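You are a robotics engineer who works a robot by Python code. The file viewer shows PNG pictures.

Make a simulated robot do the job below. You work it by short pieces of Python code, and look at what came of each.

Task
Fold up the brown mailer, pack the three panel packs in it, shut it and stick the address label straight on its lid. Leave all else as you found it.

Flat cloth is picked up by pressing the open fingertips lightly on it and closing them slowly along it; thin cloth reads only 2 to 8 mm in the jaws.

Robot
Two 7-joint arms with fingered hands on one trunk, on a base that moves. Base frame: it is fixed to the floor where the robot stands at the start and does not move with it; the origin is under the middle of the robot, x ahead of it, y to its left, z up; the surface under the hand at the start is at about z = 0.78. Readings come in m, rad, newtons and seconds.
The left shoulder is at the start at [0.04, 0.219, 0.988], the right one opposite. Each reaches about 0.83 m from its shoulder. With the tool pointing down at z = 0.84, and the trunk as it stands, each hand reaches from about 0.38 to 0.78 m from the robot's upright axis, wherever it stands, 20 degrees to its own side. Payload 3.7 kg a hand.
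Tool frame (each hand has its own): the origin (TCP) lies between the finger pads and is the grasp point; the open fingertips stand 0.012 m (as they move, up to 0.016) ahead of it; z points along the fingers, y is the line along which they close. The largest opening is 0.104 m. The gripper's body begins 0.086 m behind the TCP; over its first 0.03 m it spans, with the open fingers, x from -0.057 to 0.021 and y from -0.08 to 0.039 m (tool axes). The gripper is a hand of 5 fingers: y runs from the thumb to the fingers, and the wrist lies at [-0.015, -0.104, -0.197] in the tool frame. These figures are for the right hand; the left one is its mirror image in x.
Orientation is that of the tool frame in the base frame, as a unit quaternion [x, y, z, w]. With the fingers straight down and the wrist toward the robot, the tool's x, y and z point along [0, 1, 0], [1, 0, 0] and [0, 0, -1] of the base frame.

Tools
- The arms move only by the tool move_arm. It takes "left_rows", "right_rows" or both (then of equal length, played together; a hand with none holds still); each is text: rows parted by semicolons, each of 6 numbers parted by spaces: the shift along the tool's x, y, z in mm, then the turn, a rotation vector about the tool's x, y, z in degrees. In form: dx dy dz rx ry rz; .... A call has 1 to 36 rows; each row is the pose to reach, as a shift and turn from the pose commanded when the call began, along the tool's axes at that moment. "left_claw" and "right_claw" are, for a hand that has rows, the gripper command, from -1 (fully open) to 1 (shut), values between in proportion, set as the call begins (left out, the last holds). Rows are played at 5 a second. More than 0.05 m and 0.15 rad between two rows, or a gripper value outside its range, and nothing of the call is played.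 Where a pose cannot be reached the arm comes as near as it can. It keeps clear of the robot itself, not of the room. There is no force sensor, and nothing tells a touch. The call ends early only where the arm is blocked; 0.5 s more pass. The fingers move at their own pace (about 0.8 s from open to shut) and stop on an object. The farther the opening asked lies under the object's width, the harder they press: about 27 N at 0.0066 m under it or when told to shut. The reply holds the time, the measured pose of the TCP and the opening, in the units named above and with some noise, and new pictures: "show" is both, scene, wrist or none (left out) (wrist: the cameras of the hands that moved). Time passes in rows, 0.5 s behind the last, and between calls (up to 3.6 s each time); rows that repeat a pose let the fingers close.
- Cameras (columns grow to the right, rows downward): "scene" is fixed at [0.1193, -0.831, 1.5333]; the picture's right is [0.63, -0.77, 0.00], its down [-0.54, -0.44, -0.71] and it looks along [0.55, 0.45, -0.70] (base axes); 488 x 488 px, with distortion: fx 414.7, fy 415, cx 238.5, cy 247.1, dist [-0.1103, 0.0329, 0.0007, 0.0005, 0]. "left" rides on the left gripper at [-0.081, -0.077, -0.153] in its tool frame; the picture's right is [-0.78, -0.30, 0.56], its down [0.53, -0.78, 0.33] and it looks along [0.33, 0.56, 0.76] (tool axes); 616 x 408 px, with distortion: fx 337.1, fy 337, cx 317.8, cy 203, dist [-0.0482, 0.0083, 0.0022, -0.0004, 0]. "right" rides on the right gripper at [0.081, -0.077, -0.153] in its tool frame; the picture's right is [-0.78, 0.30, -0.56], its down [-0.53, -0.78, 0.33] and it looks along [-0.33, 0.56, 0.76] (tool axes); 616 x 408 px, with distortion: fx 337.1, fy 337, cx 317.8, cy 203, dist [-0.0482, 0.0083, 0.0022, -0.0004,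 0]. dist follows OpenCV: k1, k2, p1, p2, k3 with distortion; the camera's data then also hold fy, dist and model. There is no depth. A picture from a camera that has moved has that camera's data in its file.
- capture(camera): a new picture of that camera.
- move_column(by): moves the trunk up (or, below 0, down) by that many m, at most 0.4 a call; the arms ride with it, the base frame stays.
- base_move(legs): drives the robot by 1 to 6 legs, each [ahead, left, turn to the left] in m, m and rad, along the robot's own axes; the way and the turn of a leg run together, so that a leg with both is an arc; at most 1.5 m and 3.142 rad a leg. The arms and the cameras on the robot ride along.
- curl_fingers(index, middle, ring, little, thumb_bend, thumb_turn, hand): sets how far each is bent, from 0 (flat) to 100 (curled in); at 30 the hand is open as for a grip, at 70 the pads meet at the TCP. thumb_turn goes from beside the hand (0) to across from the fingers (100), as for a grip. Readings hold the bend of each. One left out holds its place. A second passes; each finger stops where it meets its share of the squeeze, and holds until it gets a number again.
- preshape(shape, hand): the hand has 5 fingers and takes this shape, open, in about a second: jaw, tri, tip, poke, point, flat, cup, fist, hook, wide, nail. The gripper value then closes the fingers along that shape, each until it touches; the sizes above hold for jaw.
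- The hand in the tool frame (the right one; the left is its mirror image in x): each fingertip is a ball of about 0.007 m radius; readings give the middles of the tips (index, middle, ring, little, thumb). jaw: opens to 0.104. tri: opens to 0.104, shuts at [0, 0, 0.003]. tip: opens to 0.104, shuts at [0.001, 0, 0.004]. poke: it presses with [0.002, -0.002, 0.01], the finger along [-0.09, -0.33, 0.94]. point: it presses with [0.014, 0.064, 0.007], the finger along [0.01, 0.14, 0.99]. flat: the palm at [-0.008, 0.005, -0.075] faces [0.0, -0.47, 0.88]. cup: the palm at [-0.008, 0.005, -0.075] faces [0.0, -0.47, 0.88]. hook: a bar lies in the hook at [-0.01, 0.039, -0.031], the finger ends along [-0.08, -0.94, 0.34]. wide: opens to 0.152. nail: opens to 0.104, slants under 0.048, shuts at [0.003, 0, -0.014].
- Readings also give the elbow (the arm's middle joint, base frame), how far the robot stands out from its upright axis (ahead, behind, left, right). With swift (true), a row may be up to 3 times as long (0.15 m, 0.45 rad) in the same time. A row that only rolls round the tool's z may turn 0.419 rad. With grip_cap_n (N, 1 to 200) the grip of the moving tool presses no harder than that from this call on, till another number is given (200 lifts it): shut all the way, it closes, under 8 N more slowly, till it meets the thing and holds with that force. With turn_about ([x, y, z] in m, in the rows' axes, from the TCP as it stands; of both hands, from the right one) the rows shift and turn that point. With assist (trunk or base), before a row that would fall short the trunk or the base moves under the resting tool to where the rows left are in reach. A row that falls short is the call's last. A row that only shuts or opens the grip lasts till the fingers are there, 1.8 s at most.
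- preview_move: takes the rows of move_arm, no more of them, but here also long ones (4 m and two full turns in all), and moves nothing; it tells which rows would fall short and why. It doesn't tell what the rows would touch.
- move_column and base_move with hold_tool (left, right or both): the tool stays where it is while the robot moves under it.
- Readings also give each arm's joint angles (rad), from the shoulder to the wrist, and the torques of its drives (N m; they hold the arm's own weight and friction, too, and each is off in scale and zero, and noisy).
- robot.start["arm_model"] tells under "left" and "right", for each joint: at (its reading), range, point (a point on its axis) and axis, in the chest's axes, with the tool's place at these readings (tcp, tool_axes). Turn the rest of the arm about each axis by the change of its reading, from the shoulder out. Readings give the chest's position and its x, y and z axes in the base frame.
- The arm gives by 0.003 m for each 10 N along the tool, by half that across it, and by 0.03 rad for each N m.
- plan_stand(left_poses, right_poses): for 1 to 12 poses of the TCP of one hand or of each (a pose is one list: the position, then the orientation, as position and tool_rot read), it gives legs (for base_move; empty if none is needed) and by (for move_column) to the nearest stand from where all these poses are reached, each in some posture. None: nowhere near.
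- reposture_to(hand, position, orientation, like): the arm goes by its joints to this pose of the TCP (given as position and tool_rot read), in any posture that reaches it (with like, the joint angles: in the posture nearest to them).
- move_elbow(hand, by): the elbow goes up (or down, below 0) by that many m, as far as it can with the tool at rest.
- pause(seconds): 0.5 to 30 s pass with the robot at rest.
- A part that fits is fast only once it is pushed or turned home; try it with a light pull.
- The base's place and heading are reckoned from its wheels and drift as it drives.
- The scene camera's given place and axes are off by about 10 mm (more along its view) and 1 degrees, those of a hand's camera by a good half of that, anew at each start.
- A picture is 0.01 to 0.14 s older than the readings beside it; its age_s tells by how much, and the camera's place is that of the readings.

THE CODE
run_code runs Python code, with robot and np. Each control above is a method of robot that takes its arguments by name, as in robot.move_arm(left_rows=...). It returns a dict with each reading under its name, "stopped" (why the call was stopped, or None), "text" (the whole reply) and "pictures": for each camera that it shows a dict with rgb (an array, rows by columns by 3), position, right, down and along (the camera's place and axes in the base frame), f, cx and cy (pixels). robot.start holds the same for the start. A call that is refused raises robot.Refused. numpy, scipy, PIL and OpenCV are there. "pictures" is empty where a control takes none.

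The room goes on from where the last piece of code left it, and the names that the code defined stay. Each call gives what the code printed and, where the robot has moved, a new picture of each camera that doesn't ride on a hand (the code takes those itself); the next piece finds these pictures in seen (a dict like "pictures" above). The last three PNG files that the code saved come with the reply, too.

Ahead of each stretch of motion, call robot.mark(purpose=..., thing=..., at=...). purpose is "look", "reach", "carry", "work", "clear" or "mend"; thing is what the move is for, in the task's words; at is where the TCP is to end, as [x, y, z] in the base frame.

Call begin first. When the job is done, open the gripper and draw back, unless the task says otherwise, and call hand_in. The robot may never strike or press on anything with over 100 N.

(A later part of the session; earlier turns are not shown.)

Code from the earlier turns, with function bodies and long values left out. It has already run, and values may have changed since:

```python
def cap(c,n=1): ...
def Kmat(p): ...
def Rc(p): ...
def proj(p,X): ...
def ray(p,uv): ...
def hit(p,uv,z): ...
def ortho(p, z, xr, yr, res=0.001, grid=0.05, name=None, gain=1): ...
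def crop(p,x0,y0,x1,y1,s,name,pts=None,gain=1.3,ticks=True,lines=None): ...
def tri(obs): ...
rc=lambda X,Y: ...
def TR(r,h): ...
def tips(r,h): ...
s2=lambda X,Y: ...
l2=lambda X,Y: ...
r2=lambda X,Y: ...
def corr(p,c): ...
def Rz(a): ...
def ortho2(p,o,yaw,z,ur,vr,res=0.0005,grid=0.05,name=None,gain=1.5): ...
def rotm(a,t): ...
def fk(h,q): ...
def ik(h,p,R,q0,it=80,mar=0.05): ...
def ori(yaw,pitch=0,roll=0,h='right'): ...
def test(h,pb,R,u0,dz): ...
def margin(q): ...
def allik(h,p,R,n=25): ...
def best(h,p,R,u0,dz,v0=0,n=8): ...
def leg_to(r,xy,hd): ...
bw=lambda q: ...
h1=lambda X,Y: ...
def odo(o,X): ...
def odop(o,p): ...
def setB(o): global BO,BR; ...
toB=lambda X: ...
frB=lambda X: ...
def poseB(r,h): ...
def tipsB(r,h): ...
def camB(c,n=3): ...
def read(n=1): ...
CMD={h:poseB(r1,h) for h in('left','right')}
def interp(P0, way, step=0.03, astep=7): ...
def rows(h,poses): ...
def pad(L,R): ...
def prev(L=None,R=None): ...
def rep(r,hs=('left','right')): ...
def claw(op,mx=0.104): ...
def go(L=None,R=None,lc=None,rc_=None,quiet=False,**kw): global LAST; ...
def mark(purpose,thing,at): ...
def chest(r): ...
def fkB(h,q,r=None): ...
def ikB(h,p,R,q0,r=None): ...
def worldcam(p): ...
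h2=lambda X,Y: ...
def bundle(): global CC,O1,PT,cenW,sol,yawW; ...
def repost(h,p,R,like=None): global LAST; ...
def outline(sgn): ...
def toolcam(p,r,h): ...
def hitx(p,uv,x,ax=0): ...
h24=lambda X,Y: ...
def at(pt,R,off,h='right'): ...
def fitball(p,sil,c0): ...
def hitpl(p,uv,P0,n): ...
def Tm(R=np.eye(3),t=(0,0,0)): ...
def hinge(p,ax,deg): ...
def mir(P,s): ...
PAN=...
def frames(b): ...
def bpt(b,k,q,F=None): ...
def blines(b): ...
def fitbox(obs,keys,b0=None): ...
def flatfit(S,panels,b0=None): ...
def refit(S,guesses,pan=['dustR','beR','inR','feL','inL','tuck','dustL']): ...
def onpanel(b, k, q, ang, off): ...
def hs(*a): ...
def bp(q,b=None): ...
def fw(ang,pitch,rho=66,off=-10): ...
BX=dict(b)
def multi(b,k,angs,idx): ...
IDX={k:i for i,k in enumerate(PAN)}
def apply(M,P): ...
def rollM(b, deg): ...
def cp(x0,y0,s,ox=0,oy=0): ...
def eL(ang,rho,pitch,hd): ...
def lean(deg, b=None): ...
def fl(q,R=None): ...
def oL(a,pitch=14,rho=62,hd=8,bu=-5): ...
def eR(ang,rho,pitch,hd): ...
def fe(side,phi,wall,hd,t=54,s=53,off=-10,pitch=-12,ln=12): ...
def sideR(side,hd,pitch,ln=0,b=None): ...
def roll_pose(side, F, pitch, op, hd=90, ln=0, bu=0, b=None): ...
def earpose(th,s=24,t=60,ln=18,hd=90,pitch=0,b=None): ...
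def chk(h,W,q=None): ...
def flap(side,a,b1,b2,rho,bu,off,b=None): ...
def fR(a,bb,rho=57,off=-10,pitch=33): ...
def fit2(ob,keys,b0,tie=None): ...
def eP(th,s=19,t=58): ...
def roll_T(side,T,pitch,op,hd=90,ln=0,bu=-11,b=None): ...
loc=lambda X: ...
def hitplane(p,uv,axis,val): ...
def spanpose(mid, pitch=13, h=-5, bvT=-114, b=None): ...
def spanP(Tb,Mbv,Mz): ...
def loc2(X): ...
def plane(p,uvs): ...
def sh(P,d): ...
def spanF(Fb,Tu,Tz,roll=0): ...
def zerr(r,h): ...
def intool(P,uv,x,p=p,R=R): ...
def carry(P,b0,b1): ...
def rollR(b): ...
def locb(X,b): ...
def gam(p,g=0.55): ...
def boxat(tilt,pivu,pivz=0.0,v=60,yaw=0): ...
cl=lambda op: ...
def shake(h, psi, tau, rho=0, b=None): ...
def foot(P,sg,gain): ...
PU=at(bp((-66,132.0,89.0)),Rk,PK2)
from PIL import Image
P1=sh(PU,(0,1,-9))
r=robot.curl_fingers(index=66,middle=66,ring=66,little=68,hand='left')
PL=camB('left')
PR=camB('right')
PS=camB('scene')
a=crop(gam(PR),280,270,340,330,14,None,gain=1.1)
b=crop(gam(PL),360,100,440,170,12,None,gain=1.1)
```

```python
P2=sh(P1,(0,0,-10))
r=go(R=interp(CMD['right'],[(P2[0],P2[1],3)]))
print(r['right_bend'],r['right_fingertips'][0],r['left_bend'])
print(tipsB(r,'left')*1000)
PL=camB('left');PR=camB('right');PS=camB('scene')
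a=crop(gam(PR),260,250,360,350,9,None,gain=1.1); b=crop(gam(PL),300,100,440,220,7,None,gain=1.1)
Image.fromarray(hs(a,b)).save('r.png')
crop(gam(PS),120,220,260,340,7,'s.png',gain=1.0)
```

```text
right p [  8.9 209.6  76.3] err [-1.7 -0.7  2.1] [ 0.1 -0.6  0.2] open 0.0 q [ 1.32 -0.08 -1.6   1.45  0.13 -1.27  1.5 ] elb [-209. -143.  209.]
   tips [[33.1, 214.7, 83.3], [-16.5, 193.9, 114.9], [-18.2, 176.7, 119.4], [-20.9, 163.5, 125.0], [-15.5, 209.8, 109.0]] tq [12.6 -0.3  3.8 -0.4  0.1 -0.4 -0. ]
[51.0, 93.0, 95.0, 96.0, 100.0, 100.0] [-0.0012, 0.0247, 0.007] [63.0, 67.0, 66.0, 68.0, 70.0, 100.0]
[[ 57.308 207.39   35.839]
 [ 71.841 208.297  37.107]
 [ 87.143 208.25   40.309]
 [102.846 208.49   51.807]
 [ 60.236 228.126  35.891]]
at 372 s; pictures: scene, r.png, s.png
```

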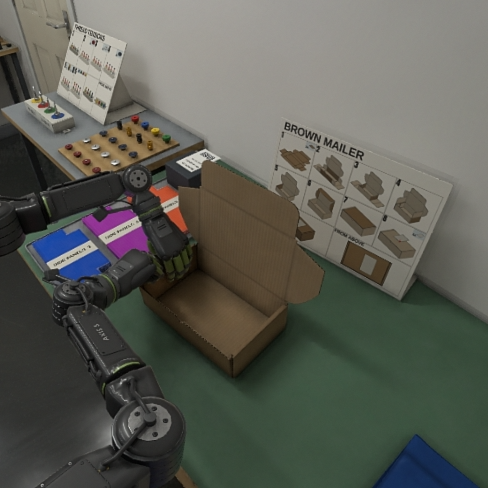

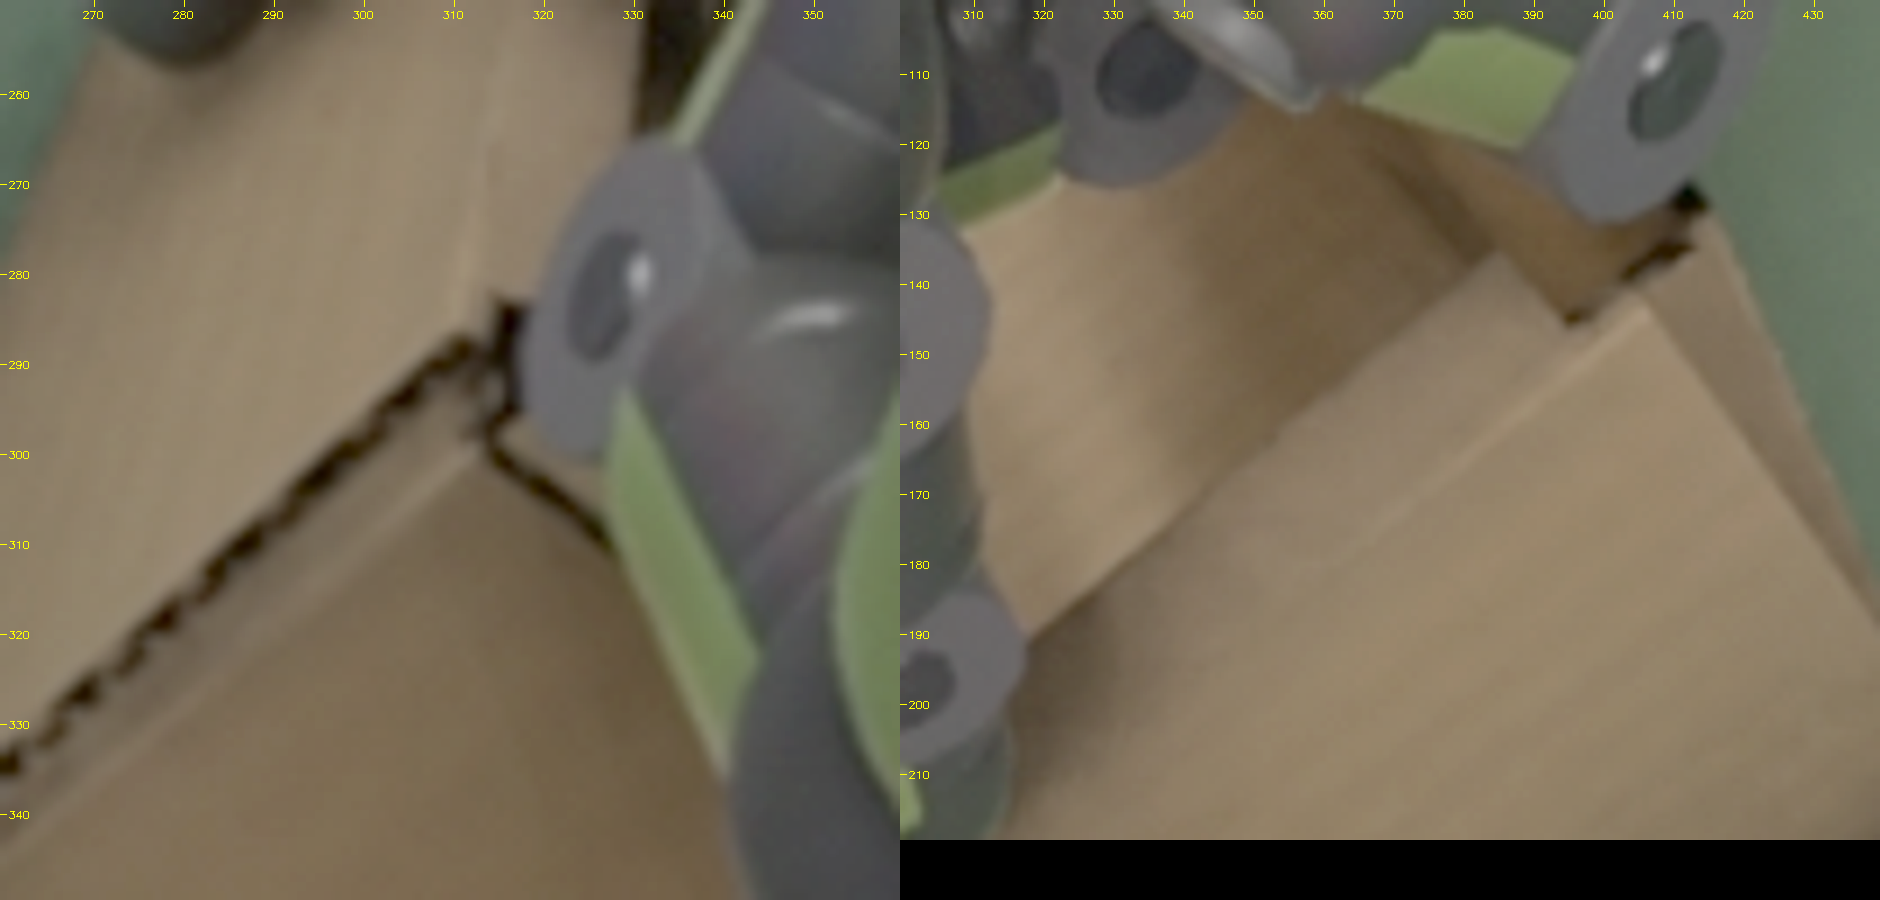

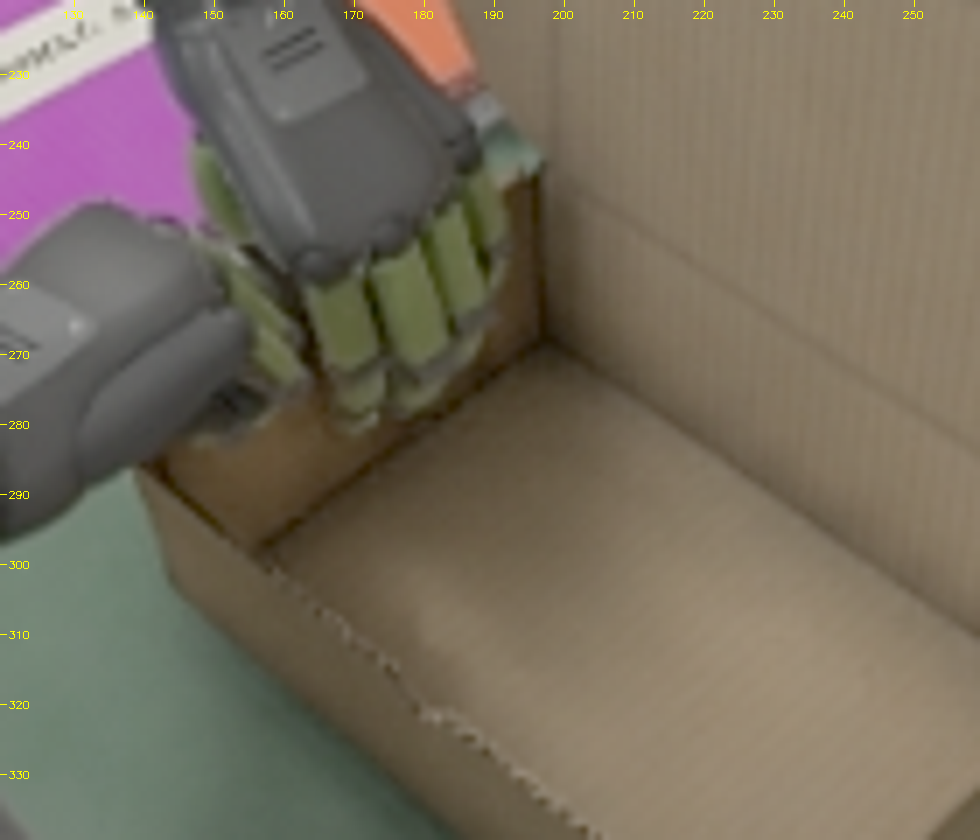

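```python
r=robot.curl_fingers(index=54,middle=54,ring=54,little=56,hand='left');LAST=r
print(r['left_bend']); print(tipsB(r,'left')*1000); print(tipsB(r,'right')[0]*1000)
PL=camB('left');PR=camB('right');PS=camB('scene')
a=crop(gam(PR),260,250,360,350,9,None,gain=1.1); b=crop(gam(PL),300,100,440,220,7,None,gain=1.1)
Image.fromarray(hs(a,b)).save('r.png')
crop(gam(PS),120,220,260,340,7,'s.png',gain=1.0)
```

```text
[58.0, 54.0, 54.0, 56.0, 75.0, 100.0]
[[ 52.068 198.924  36.562]
 [ 71.099 193.028  36.173]
 [ 87.183 192.419  41.098]
 [101.58  192.487  52.302]
 [ 62.301 229.609  35.454]]
[ 21.65  212.585  82.72 ]
at 374 s; pictures: scene, r.png, s.png
```

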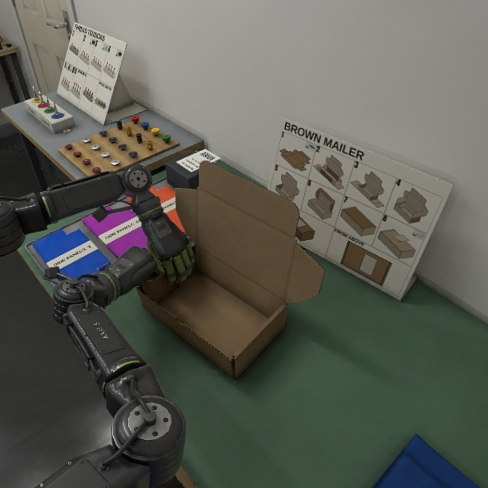

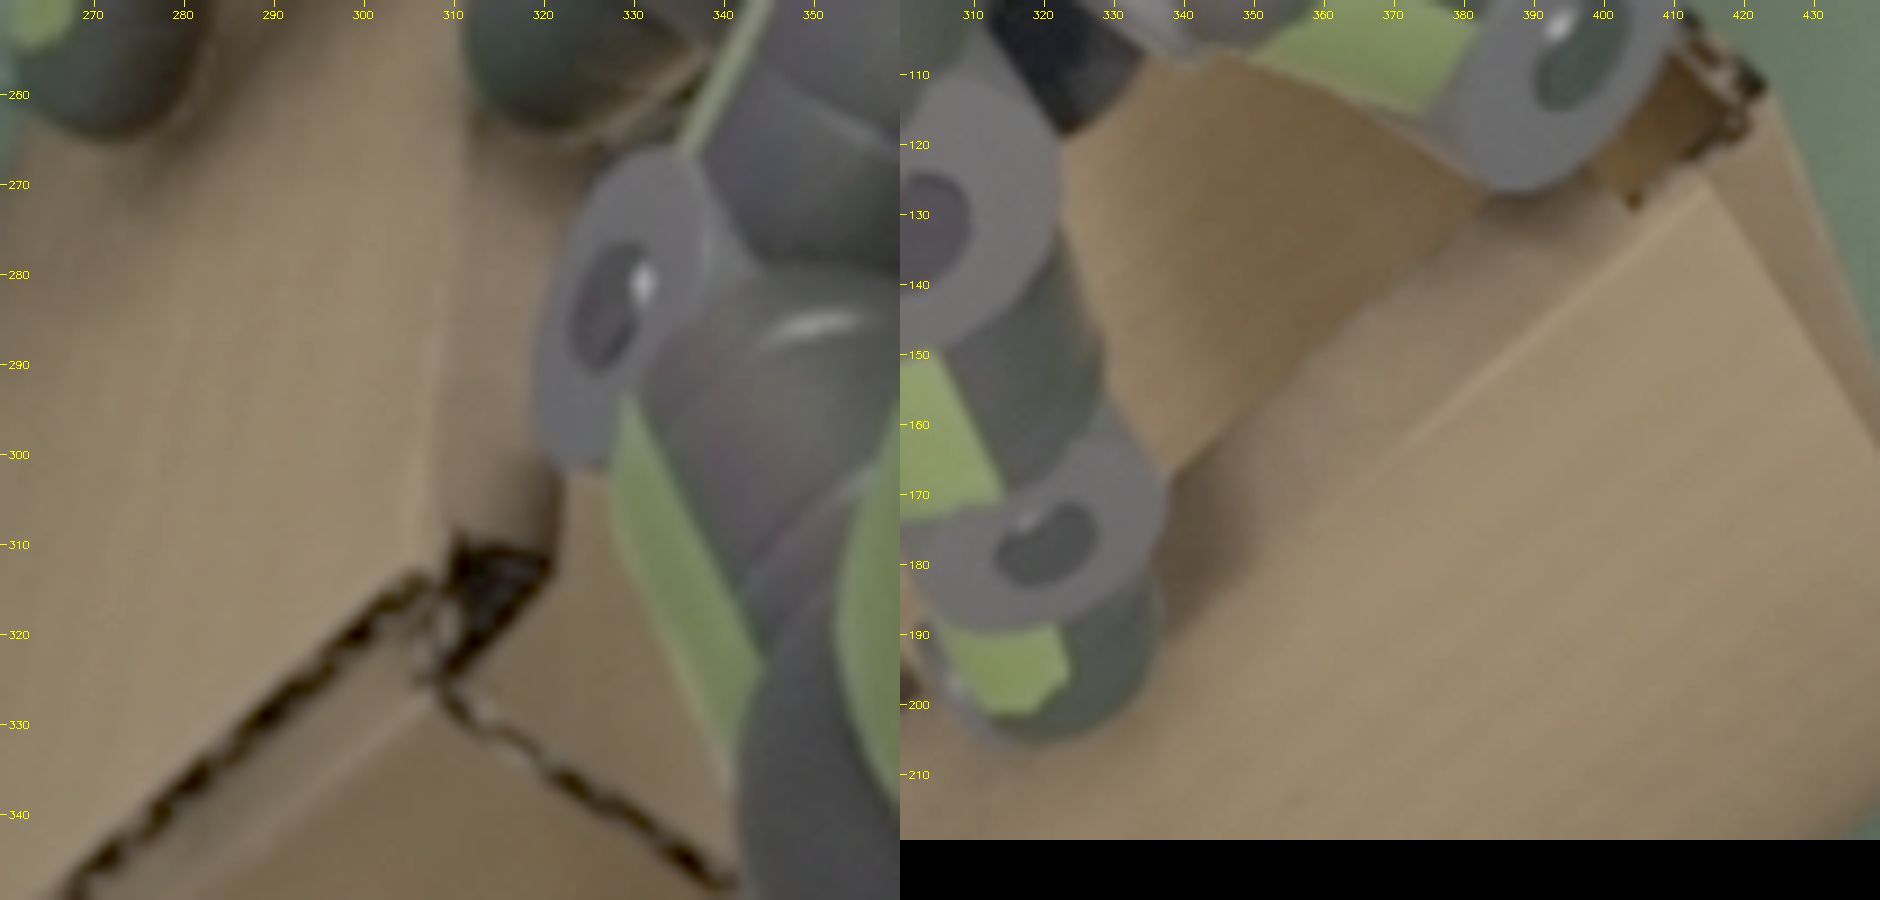

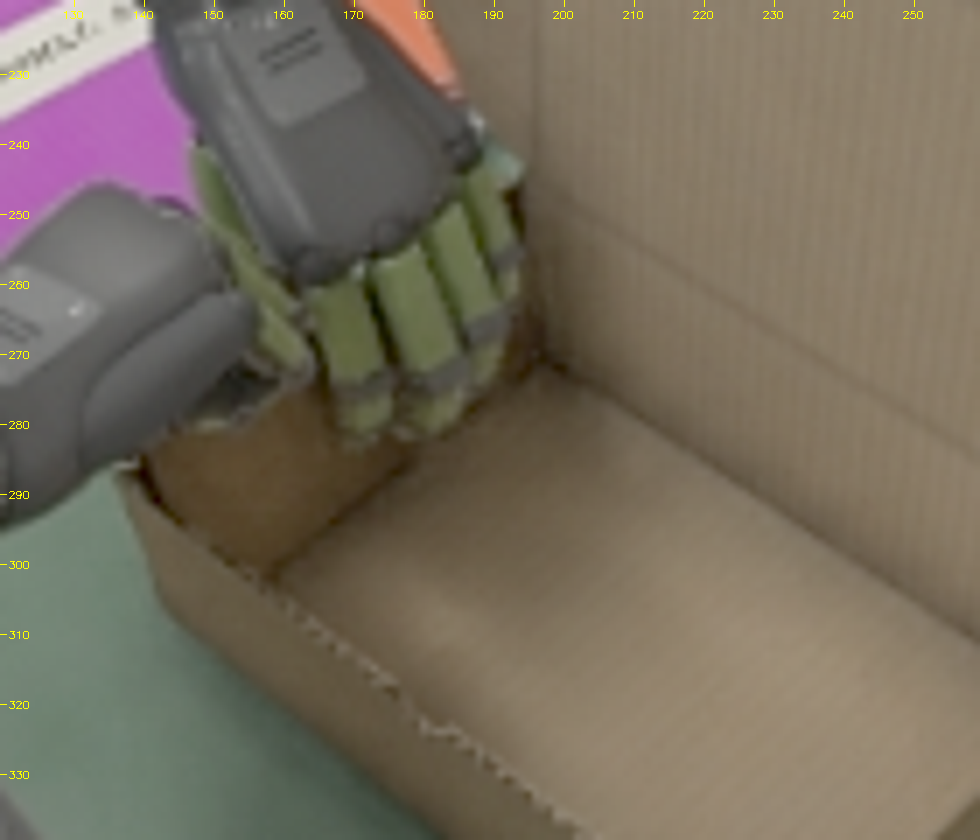

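```python
print(PAN); print(IDX)
PS=camB('scene',8)
crop(gam(PS),120,150,340,390,4.5,'s.png',gain=1.0,lines=blines(BX))
crop(gam(PS),120,150,340,390,4.5,'s2.png',gain=1.0)
```

```text
{'base': (None, None, None, [(-80.5, -139), (-80.5, 139), (80.5, 139), (80.5, -139)]), 'front': ('base', (-80.5, 0, 0), (0, 1, 0), [(-80.5, -134), (-158.5, -134), (-158.5, 134), (-80.5, 134)]), 'back': ('base', (80.5, 0, 0), (0, -1, 0), [(80.5, -134), (158.5, -134), (158.5, 134), (80.5, 134)]), 'lid': ('back', (158.5, 0, 0), (0, -1, 0), [(158.5, -126.5), (317, -126.5), (317, 126.5), (158.5, 126.5)]), 'tuck': ('lid', (317, 0, 0), (0, -1, 0), [(317, -122), (370, -122), (383, -117), (388, -104), (388, 104), (383, 117), (370, 122), (317, 122)]), 'feL': ('front', (0, 134, 0), (1, 0, 0), [(-84, 134), (-156, 134), (-153, 187), (-141, 212), (-84, 212)]), 'beL': ('back', (0, 134, 0), (1, 0, 0), [(84, 134), (156, 134), (153, 187), (141, 212), (84, 212)]), 'outL': ('base', (0, 139, 0), (1, 0, 0), [(-82, 139), (-82, 215), (82, 215), (82, 139)]), 'topL': ('outL', (0, 215, 0), (1, 0, 0), [(-80, 215), (-78, 222), (78, 222), (80, 215)]), 'inL': ('topL', (0, 222, 0), (1, 0, 0), [(-78, 222), (-75.5, 298), (75.5, 298), (78, 222)]), 'dustL': ('lid', (0, 126.5, 0), (1, 0, 0), [(161, 126.5), (162, 138), (167, 151), (185, 173), (229, 196), (286, 196), (310, 126.5)]), 'feR': ('front', (0, -134, 0), (-1, 0, 0), [(-84, -134), (-156, -134), (-153, -187), (-141, -212), (-84, -212)]), 'beR': ('back', (0, -134, 0), (-1, 0, 0), [(84, -134), (156, -134), (153, -187), (141, -212), (84, -212)]), 'outR': ('base', (0, -139, 0), (-1, 0, 0), [(-82, -139), (-82, -215), (82, -215), (82, -139)]), 'topR': ('outR', (0, -215, 0), (-1, 0, 0), [(-80, -215), (-78, -222), (78, -222), (80, -215)]), 'inR': ('topR', (0, -222, 0), (-1, 0, 0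), [(-78, -222), (-75.5, -298), (75.5, -298), (78, -222)]), 'dustR': ('lid', (0, -126.5, 0), (-1, 0, 0), [(161, -126.5), (162, -138), (167, -151), (185, -173), (229, -196), (286, -196), (310, -126.5)])}
{'base': 0, 'front': 1, 'back': 2, 'lid': 3, 'tuck': 4, 'feL': 5, 'beL': 6, 'outL': 7, 'topL': 8, 'inL': 9, 'dustL': 10, 'feR': 11, 'beR': 12, 'outR': 13, 'topR': 14, 'inR': 15, 'dustR': 16}
at 374 s; pictures: s.png, s2.png
```

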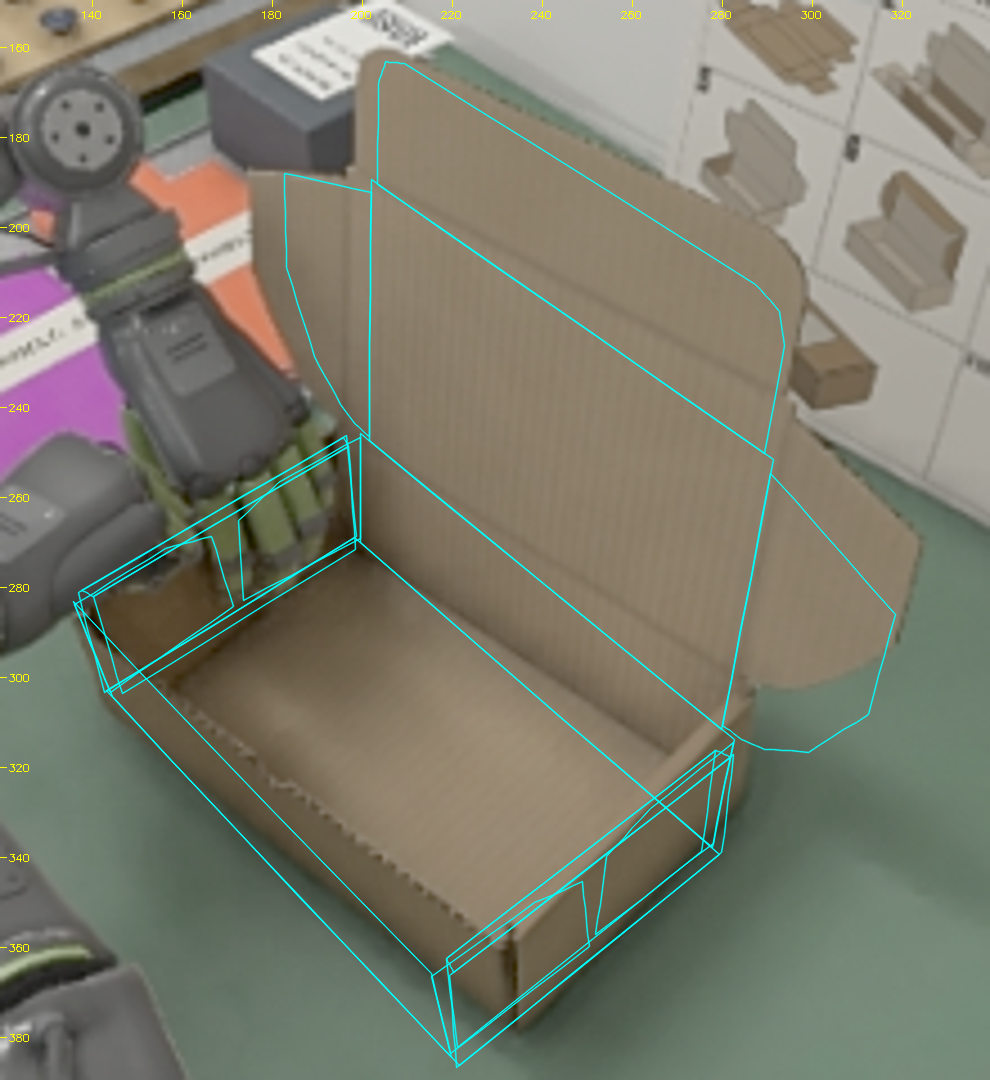

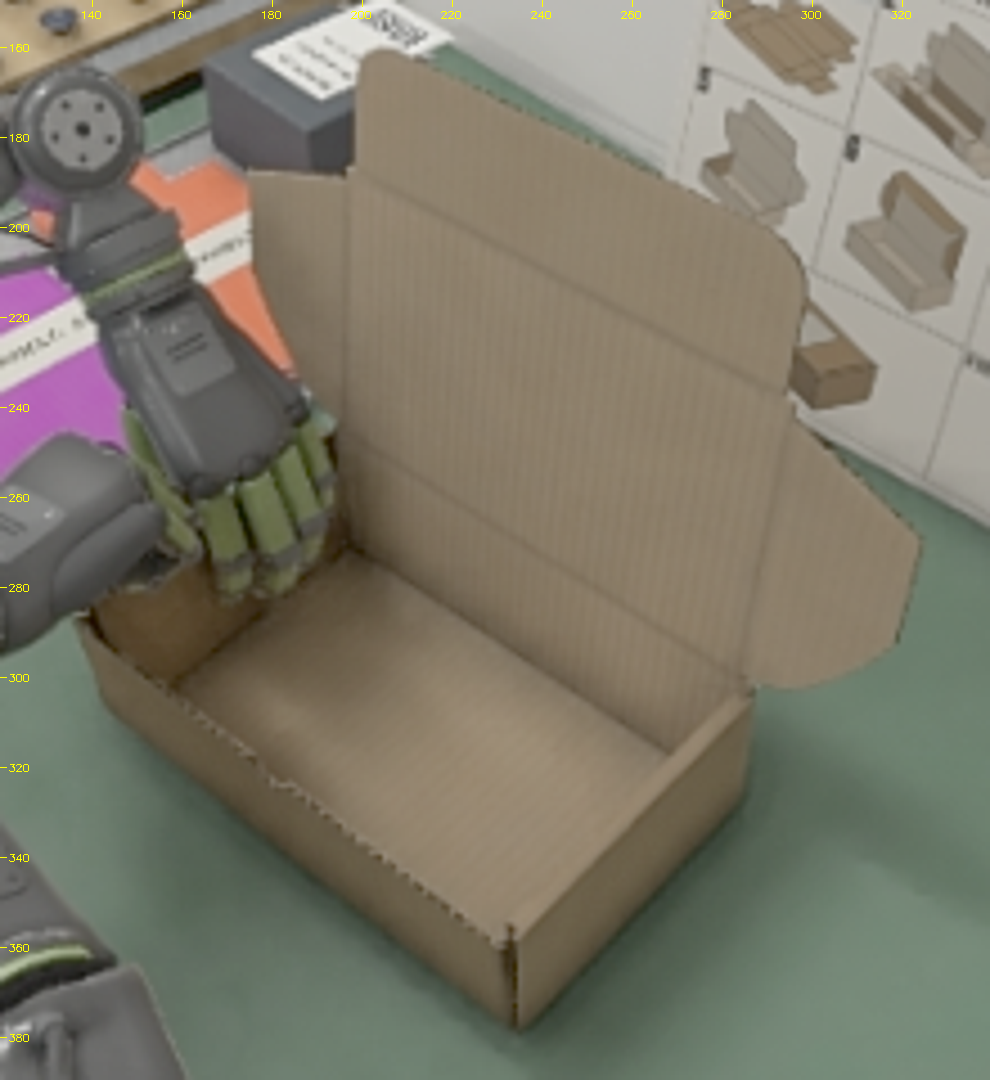

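```python
c=cp(120,150,4.5)
ob=[(PS,'base',(-82,-140.5,-3),c(519,1032)),(PS,'base',(82,-140.5,-3),c(745,797)),(PS,'base',(-82,139,-3),c(104,702)),
    (PS,'outR',(-82,-216),c(519,932)),(PS,'outR',(82,-216),c(753,696)),(PS,'front',(-158.5,134),c(80,621)),(PS,'front',(-158.5,-134),c(505,948)),
    (PS,'lid',(317,124),c(352,172)),(PS,'lid',(317,-124),c(788,392)),(PS,'dustL',(286,196),c(250,173)),(PS,'dustR',(286,-196),c(921,541)),(PS,'dustR',(229,-196),c(897,641))]
B1=fit2(ob,['u','v','yaw','front','back','lid'],BX)
BX.update(B1)
crop(gam(PS),120,220,260,340,7,'s.png',gain=1.0,lines=blines(BX))
Image.fromarray(foot(PS,1,1.5)).save('f.png')
```

```text
{'u': 78.1, 'v': 82.2, 'yaw': 6.9, 'front': 83.3, 'back': 88.0, 'lid': -5.4} res [1.1, 0.6, 0.1, 0.8, 0.9, 1.3, 0.2, 0.6, 0.7, -0.3, -1.2, -1.0, -1.5, -1.9, -0.1, -0.9, -0.1, 1.1, -0.5, -0.9, 0.5, -0.7, -0.5, 0.1]
at 374 s; pictures: s.png, f.png
```

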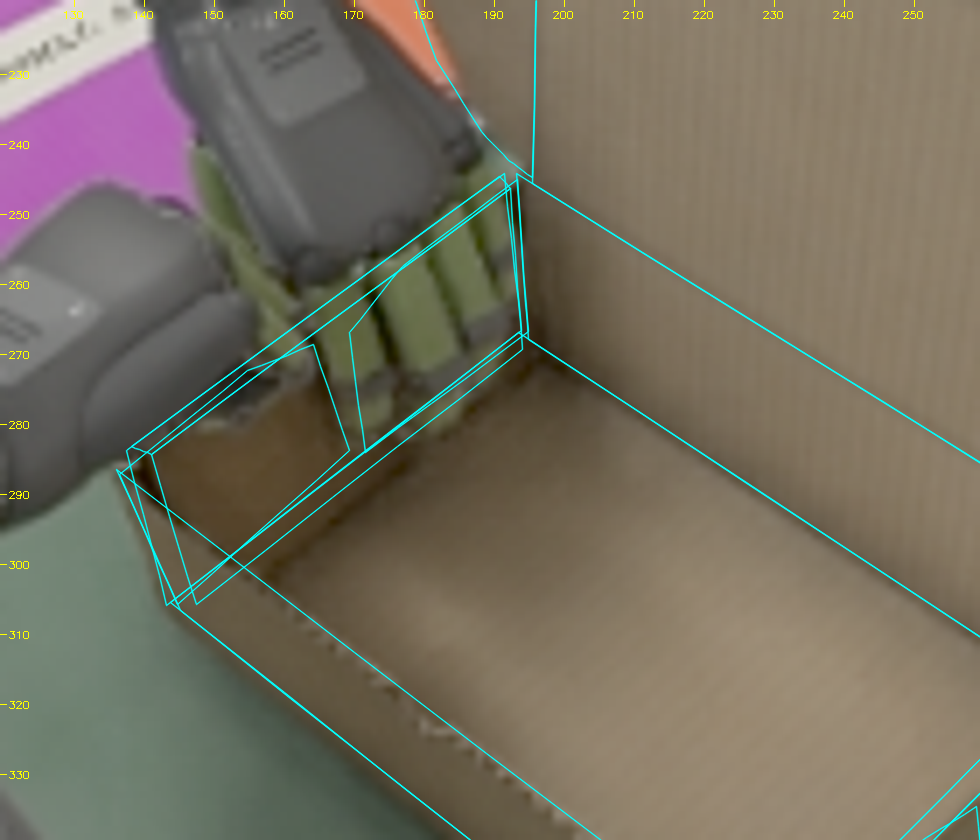

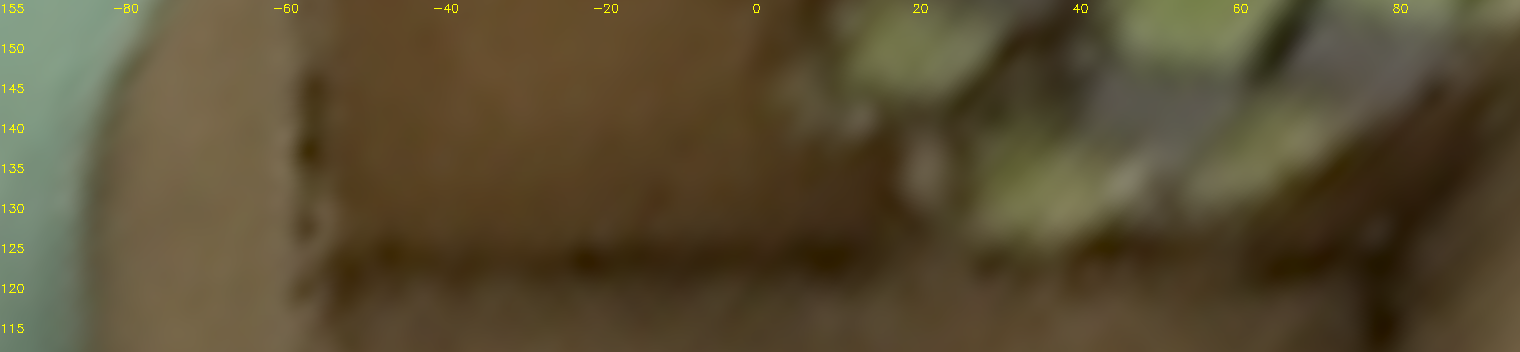

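```python
PL=camB('left',6);PR=camB('right',6)
a=crop(gam(PR),290,290,340,340,18,None,gain=1.1); b=crop(gam(PL),330,105,430,185,10,None,gain=1.1)
Image.fromarray(hs(a,b)).save('r.png')
Image.fromarray(gam(PL)['rgb']).resize((1232,816),Image.LANCZOS).save('l.png')
Image.fromarray(gam(PR)['rgb']).resize((1232,816),Image.LANCZOS).save('r2.png')
```

```text
at 374 s; pictures: r.png, l.png, r2.png
```

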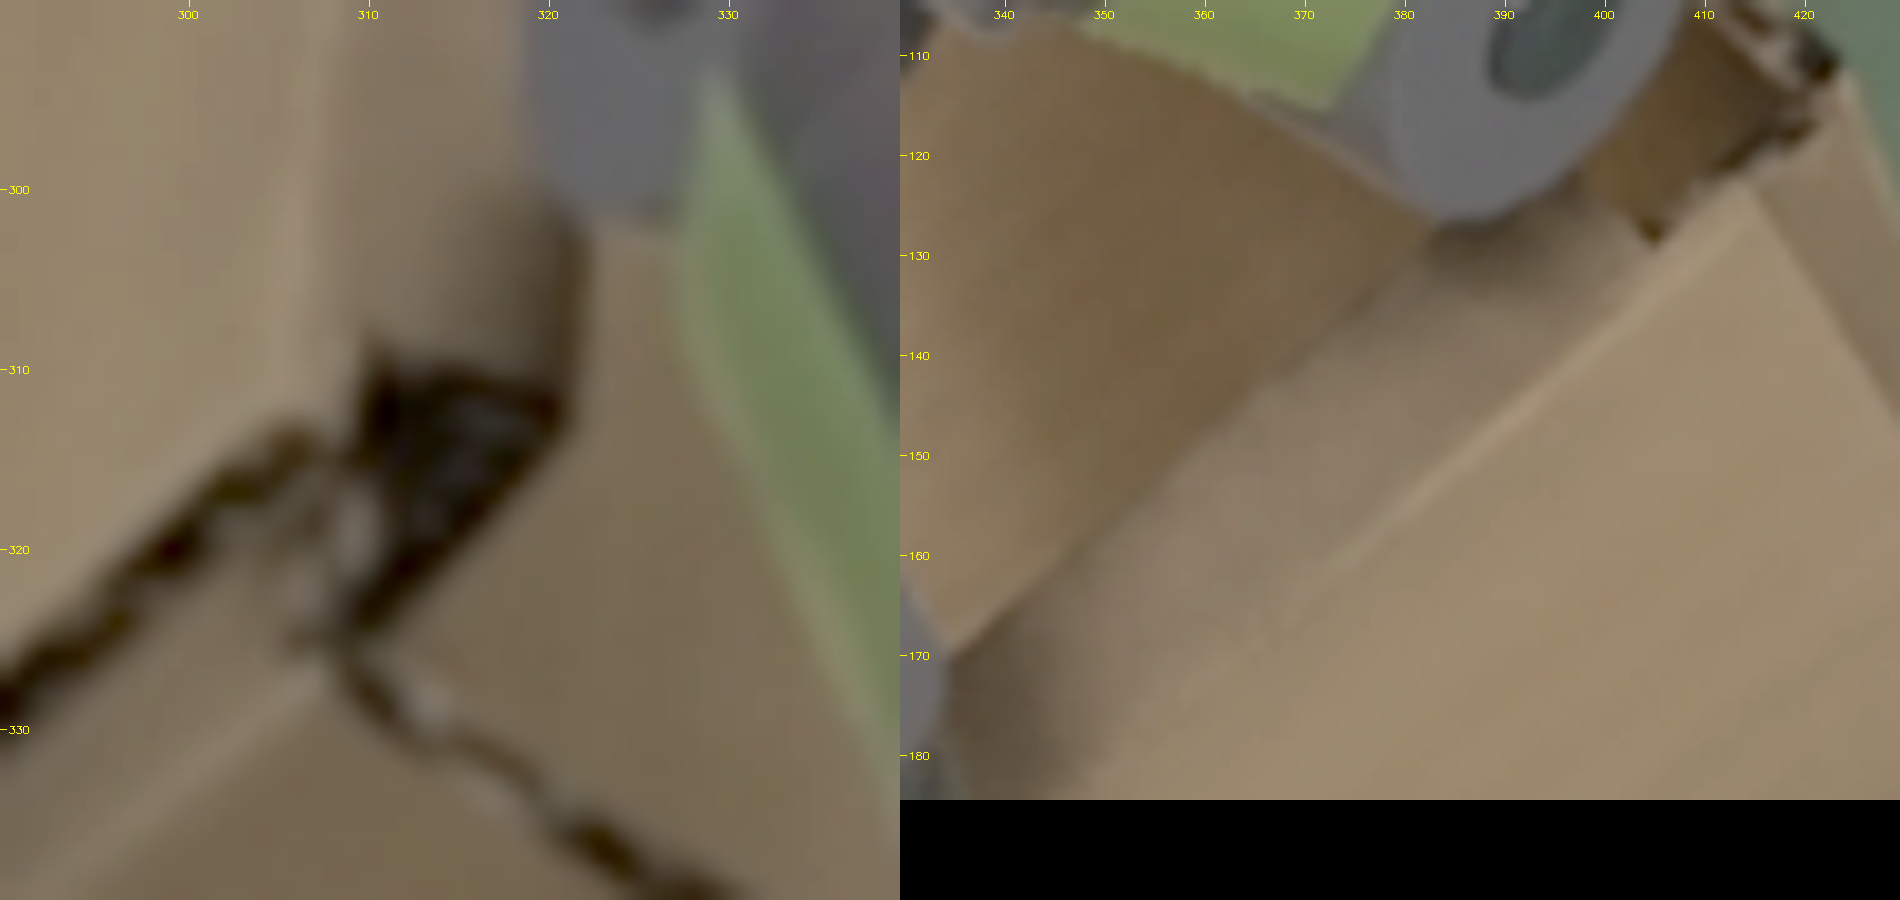

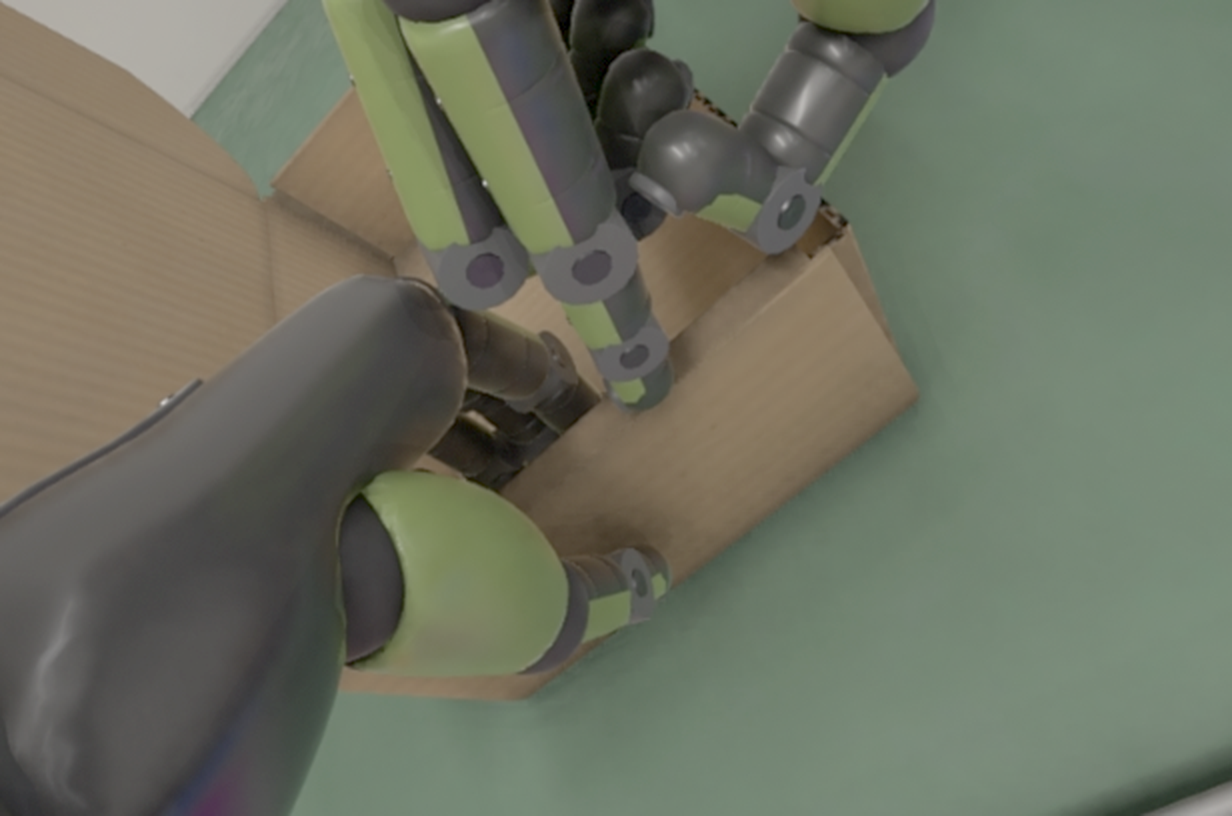

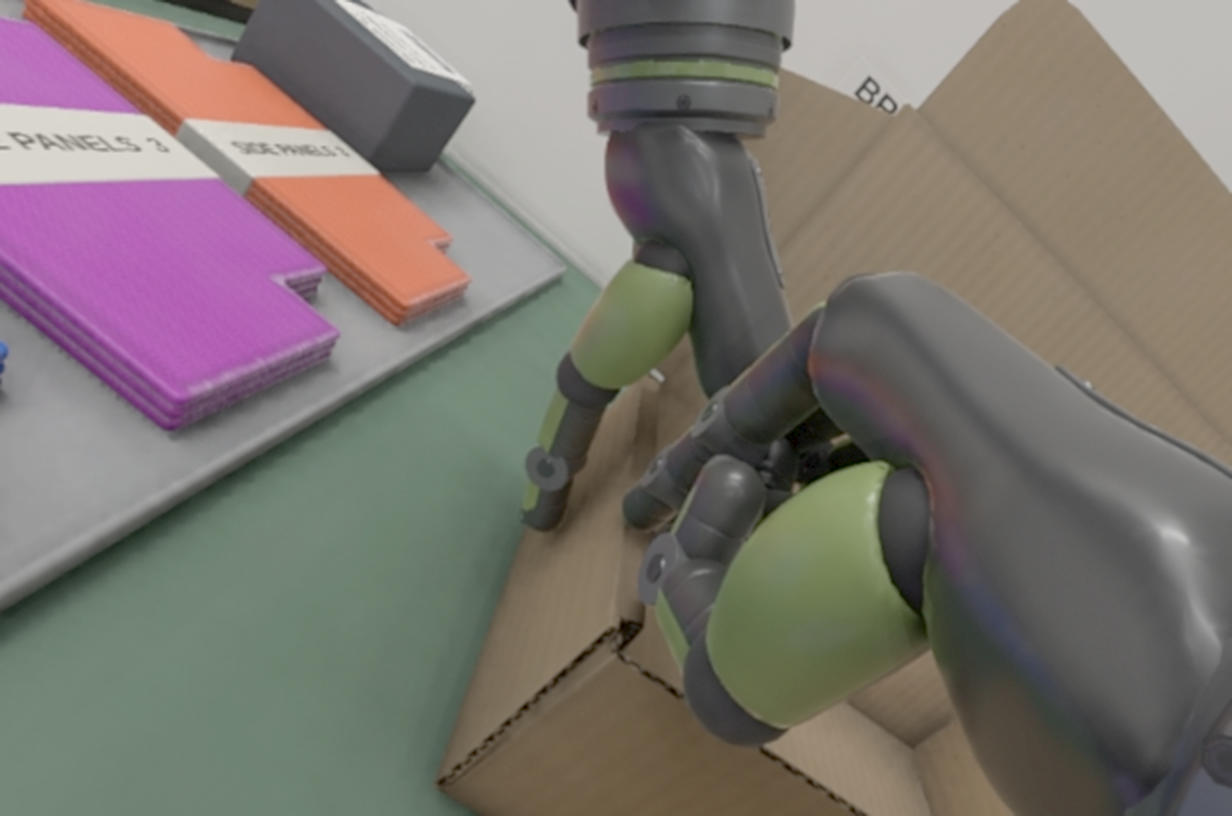

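```python
cr=cp(290,290,18); cl_=cp(330,105,10,900)
def rp(p,uv,pl):
    d=ray(p,[uv])[0]; n,k=pl; return p['position']+d*(k-n@p['position'])/(n@d)
Xo,e=tri([(PR,cr(378,335)),(PL,cl_(1655,248))]); print('strip outer notch',Xo*1000,locb(Xo,BX),e)
Xw,e=tri([(PR,cr(295,410)),(PL,cl_(1748,185))]); print('outer wall top corner',Xw*1000,locb(Xw,BX),e)
Xi=rp(PR,cr(565,392),plane(PL,[cl_(950,660),cl_(1430,240)])); print('inner corner',Xi*1000,locb(Xi,BX))
Xb,e=tri([(PR,(440/2-.5,781/2-.5)),(PL,(917/2-.5,397/2-.5))]); print('bottom corner',Xb*1000,locb(Xb,BX),e)
Xf,e=tri([(PR,cr(335,660)),(PL,cl_(1842,80))]); print('front top corner',Xf*1000,locb(Xf,BX),e)
for uv in [cr(560,425),cr(370,630)]:
    n=Rz(np.radians(BX['yaw']))[:,0]; 
    for bu in (-76,-78):
        X=rp(PR,uv,(n,n@bpt(BX,'base',(bu,0))[0])); print(bu,locb(X,BX))
```

```text
strip outer notch [-19.553 207.351  76.402] [-81.926 135.941  76.402] [array([-1.3,  0. ]), array([-1.1, -1.1])]
outer wall top corner [-24.011 208.48   76.586] [-86.217 137.597  76.586] [array([ 0.1, -0. ]), array([0.1, 0. ])]
inner corner [-20.286 202.489  79.642] [-83.237 131.202  79.642]
bottom corner [-22.635 209.02   -1.863] [-84.786 137.968  -1.863] [array([-0.1, -0. ]), array([-0.1, -0.1])]
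front top corner [-29.446 205.068  75.014] [-92.021 134.861  75.014] [array([-0.8,  0. ]), array([-0.6, -0.6])]
-76 [-76.    126.732  73.402]
-78 [-78.    127.795  74.86 ]
-76 [-76.    125.951  63.816]
-78 [-78.    127.027  65.418]
at 374 s; pictures: none, as the robot has not moved
```

```python
P3=sh(P2,(-4,-2,32))
mark('clear','left side wall of the mailer',P3[0])
r=go(R=[sh(P2,(-1,0,24)),P3])
print(r['left_bend']); print(tipsB(r,'left')*1000)
PS0=PS
PL=camB('left');PR=camB('right');PS=camB('scene',8)
a=crop(gam(PS0),120,220,260,340,6.5,None,gain=1.0);b=crop(gam(PS),120,220,260,340,6.5,None,gain=1.0)
Image.fromarray(hs(a,b)).save('s.png')
Image.fromarray(gam(PL)['rgb']).resize((1232,816),Image.LANCZOS).save('l.png')
Image.fromarray(gam(PR)['rgb']).resize((1232,816),Image.LANCZOS).save('r2.png')
```

```text
right p [  6.6 205.8 105.7] err [-0.3 -2.  -0.5] [-0.2 -0.1 -0.3] open 0.0 q [ 1.37 -0.06 -1.57  1.49  0.19 -1.32  1.46] elb [-207. -149.  225.]
   tips [[3.5, 207.0, 103.1], [-18.6, 190.5, 144.6], [-20.4, 173.3, 149.2], [-23.1, 160.2, 154.9], [-18.5, 205.5, 139.2]] tq [15.7 -1.9  6.3  0.8 -0.9  0.1  0. ]
[56.0, 55.0, 54.0, 56.0, 75.0, 100.0]
[[ 49.056 196.446  37.468]
 [ 69.908 194.44   37.04 ]
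 [ 86.168 192.929  41.197]
 [100.565 193.026  52.4  ]
 [ 61.109 229.99   36.057]]
at 375 s; pictures: scene, s.png, l.png, r2.png
```

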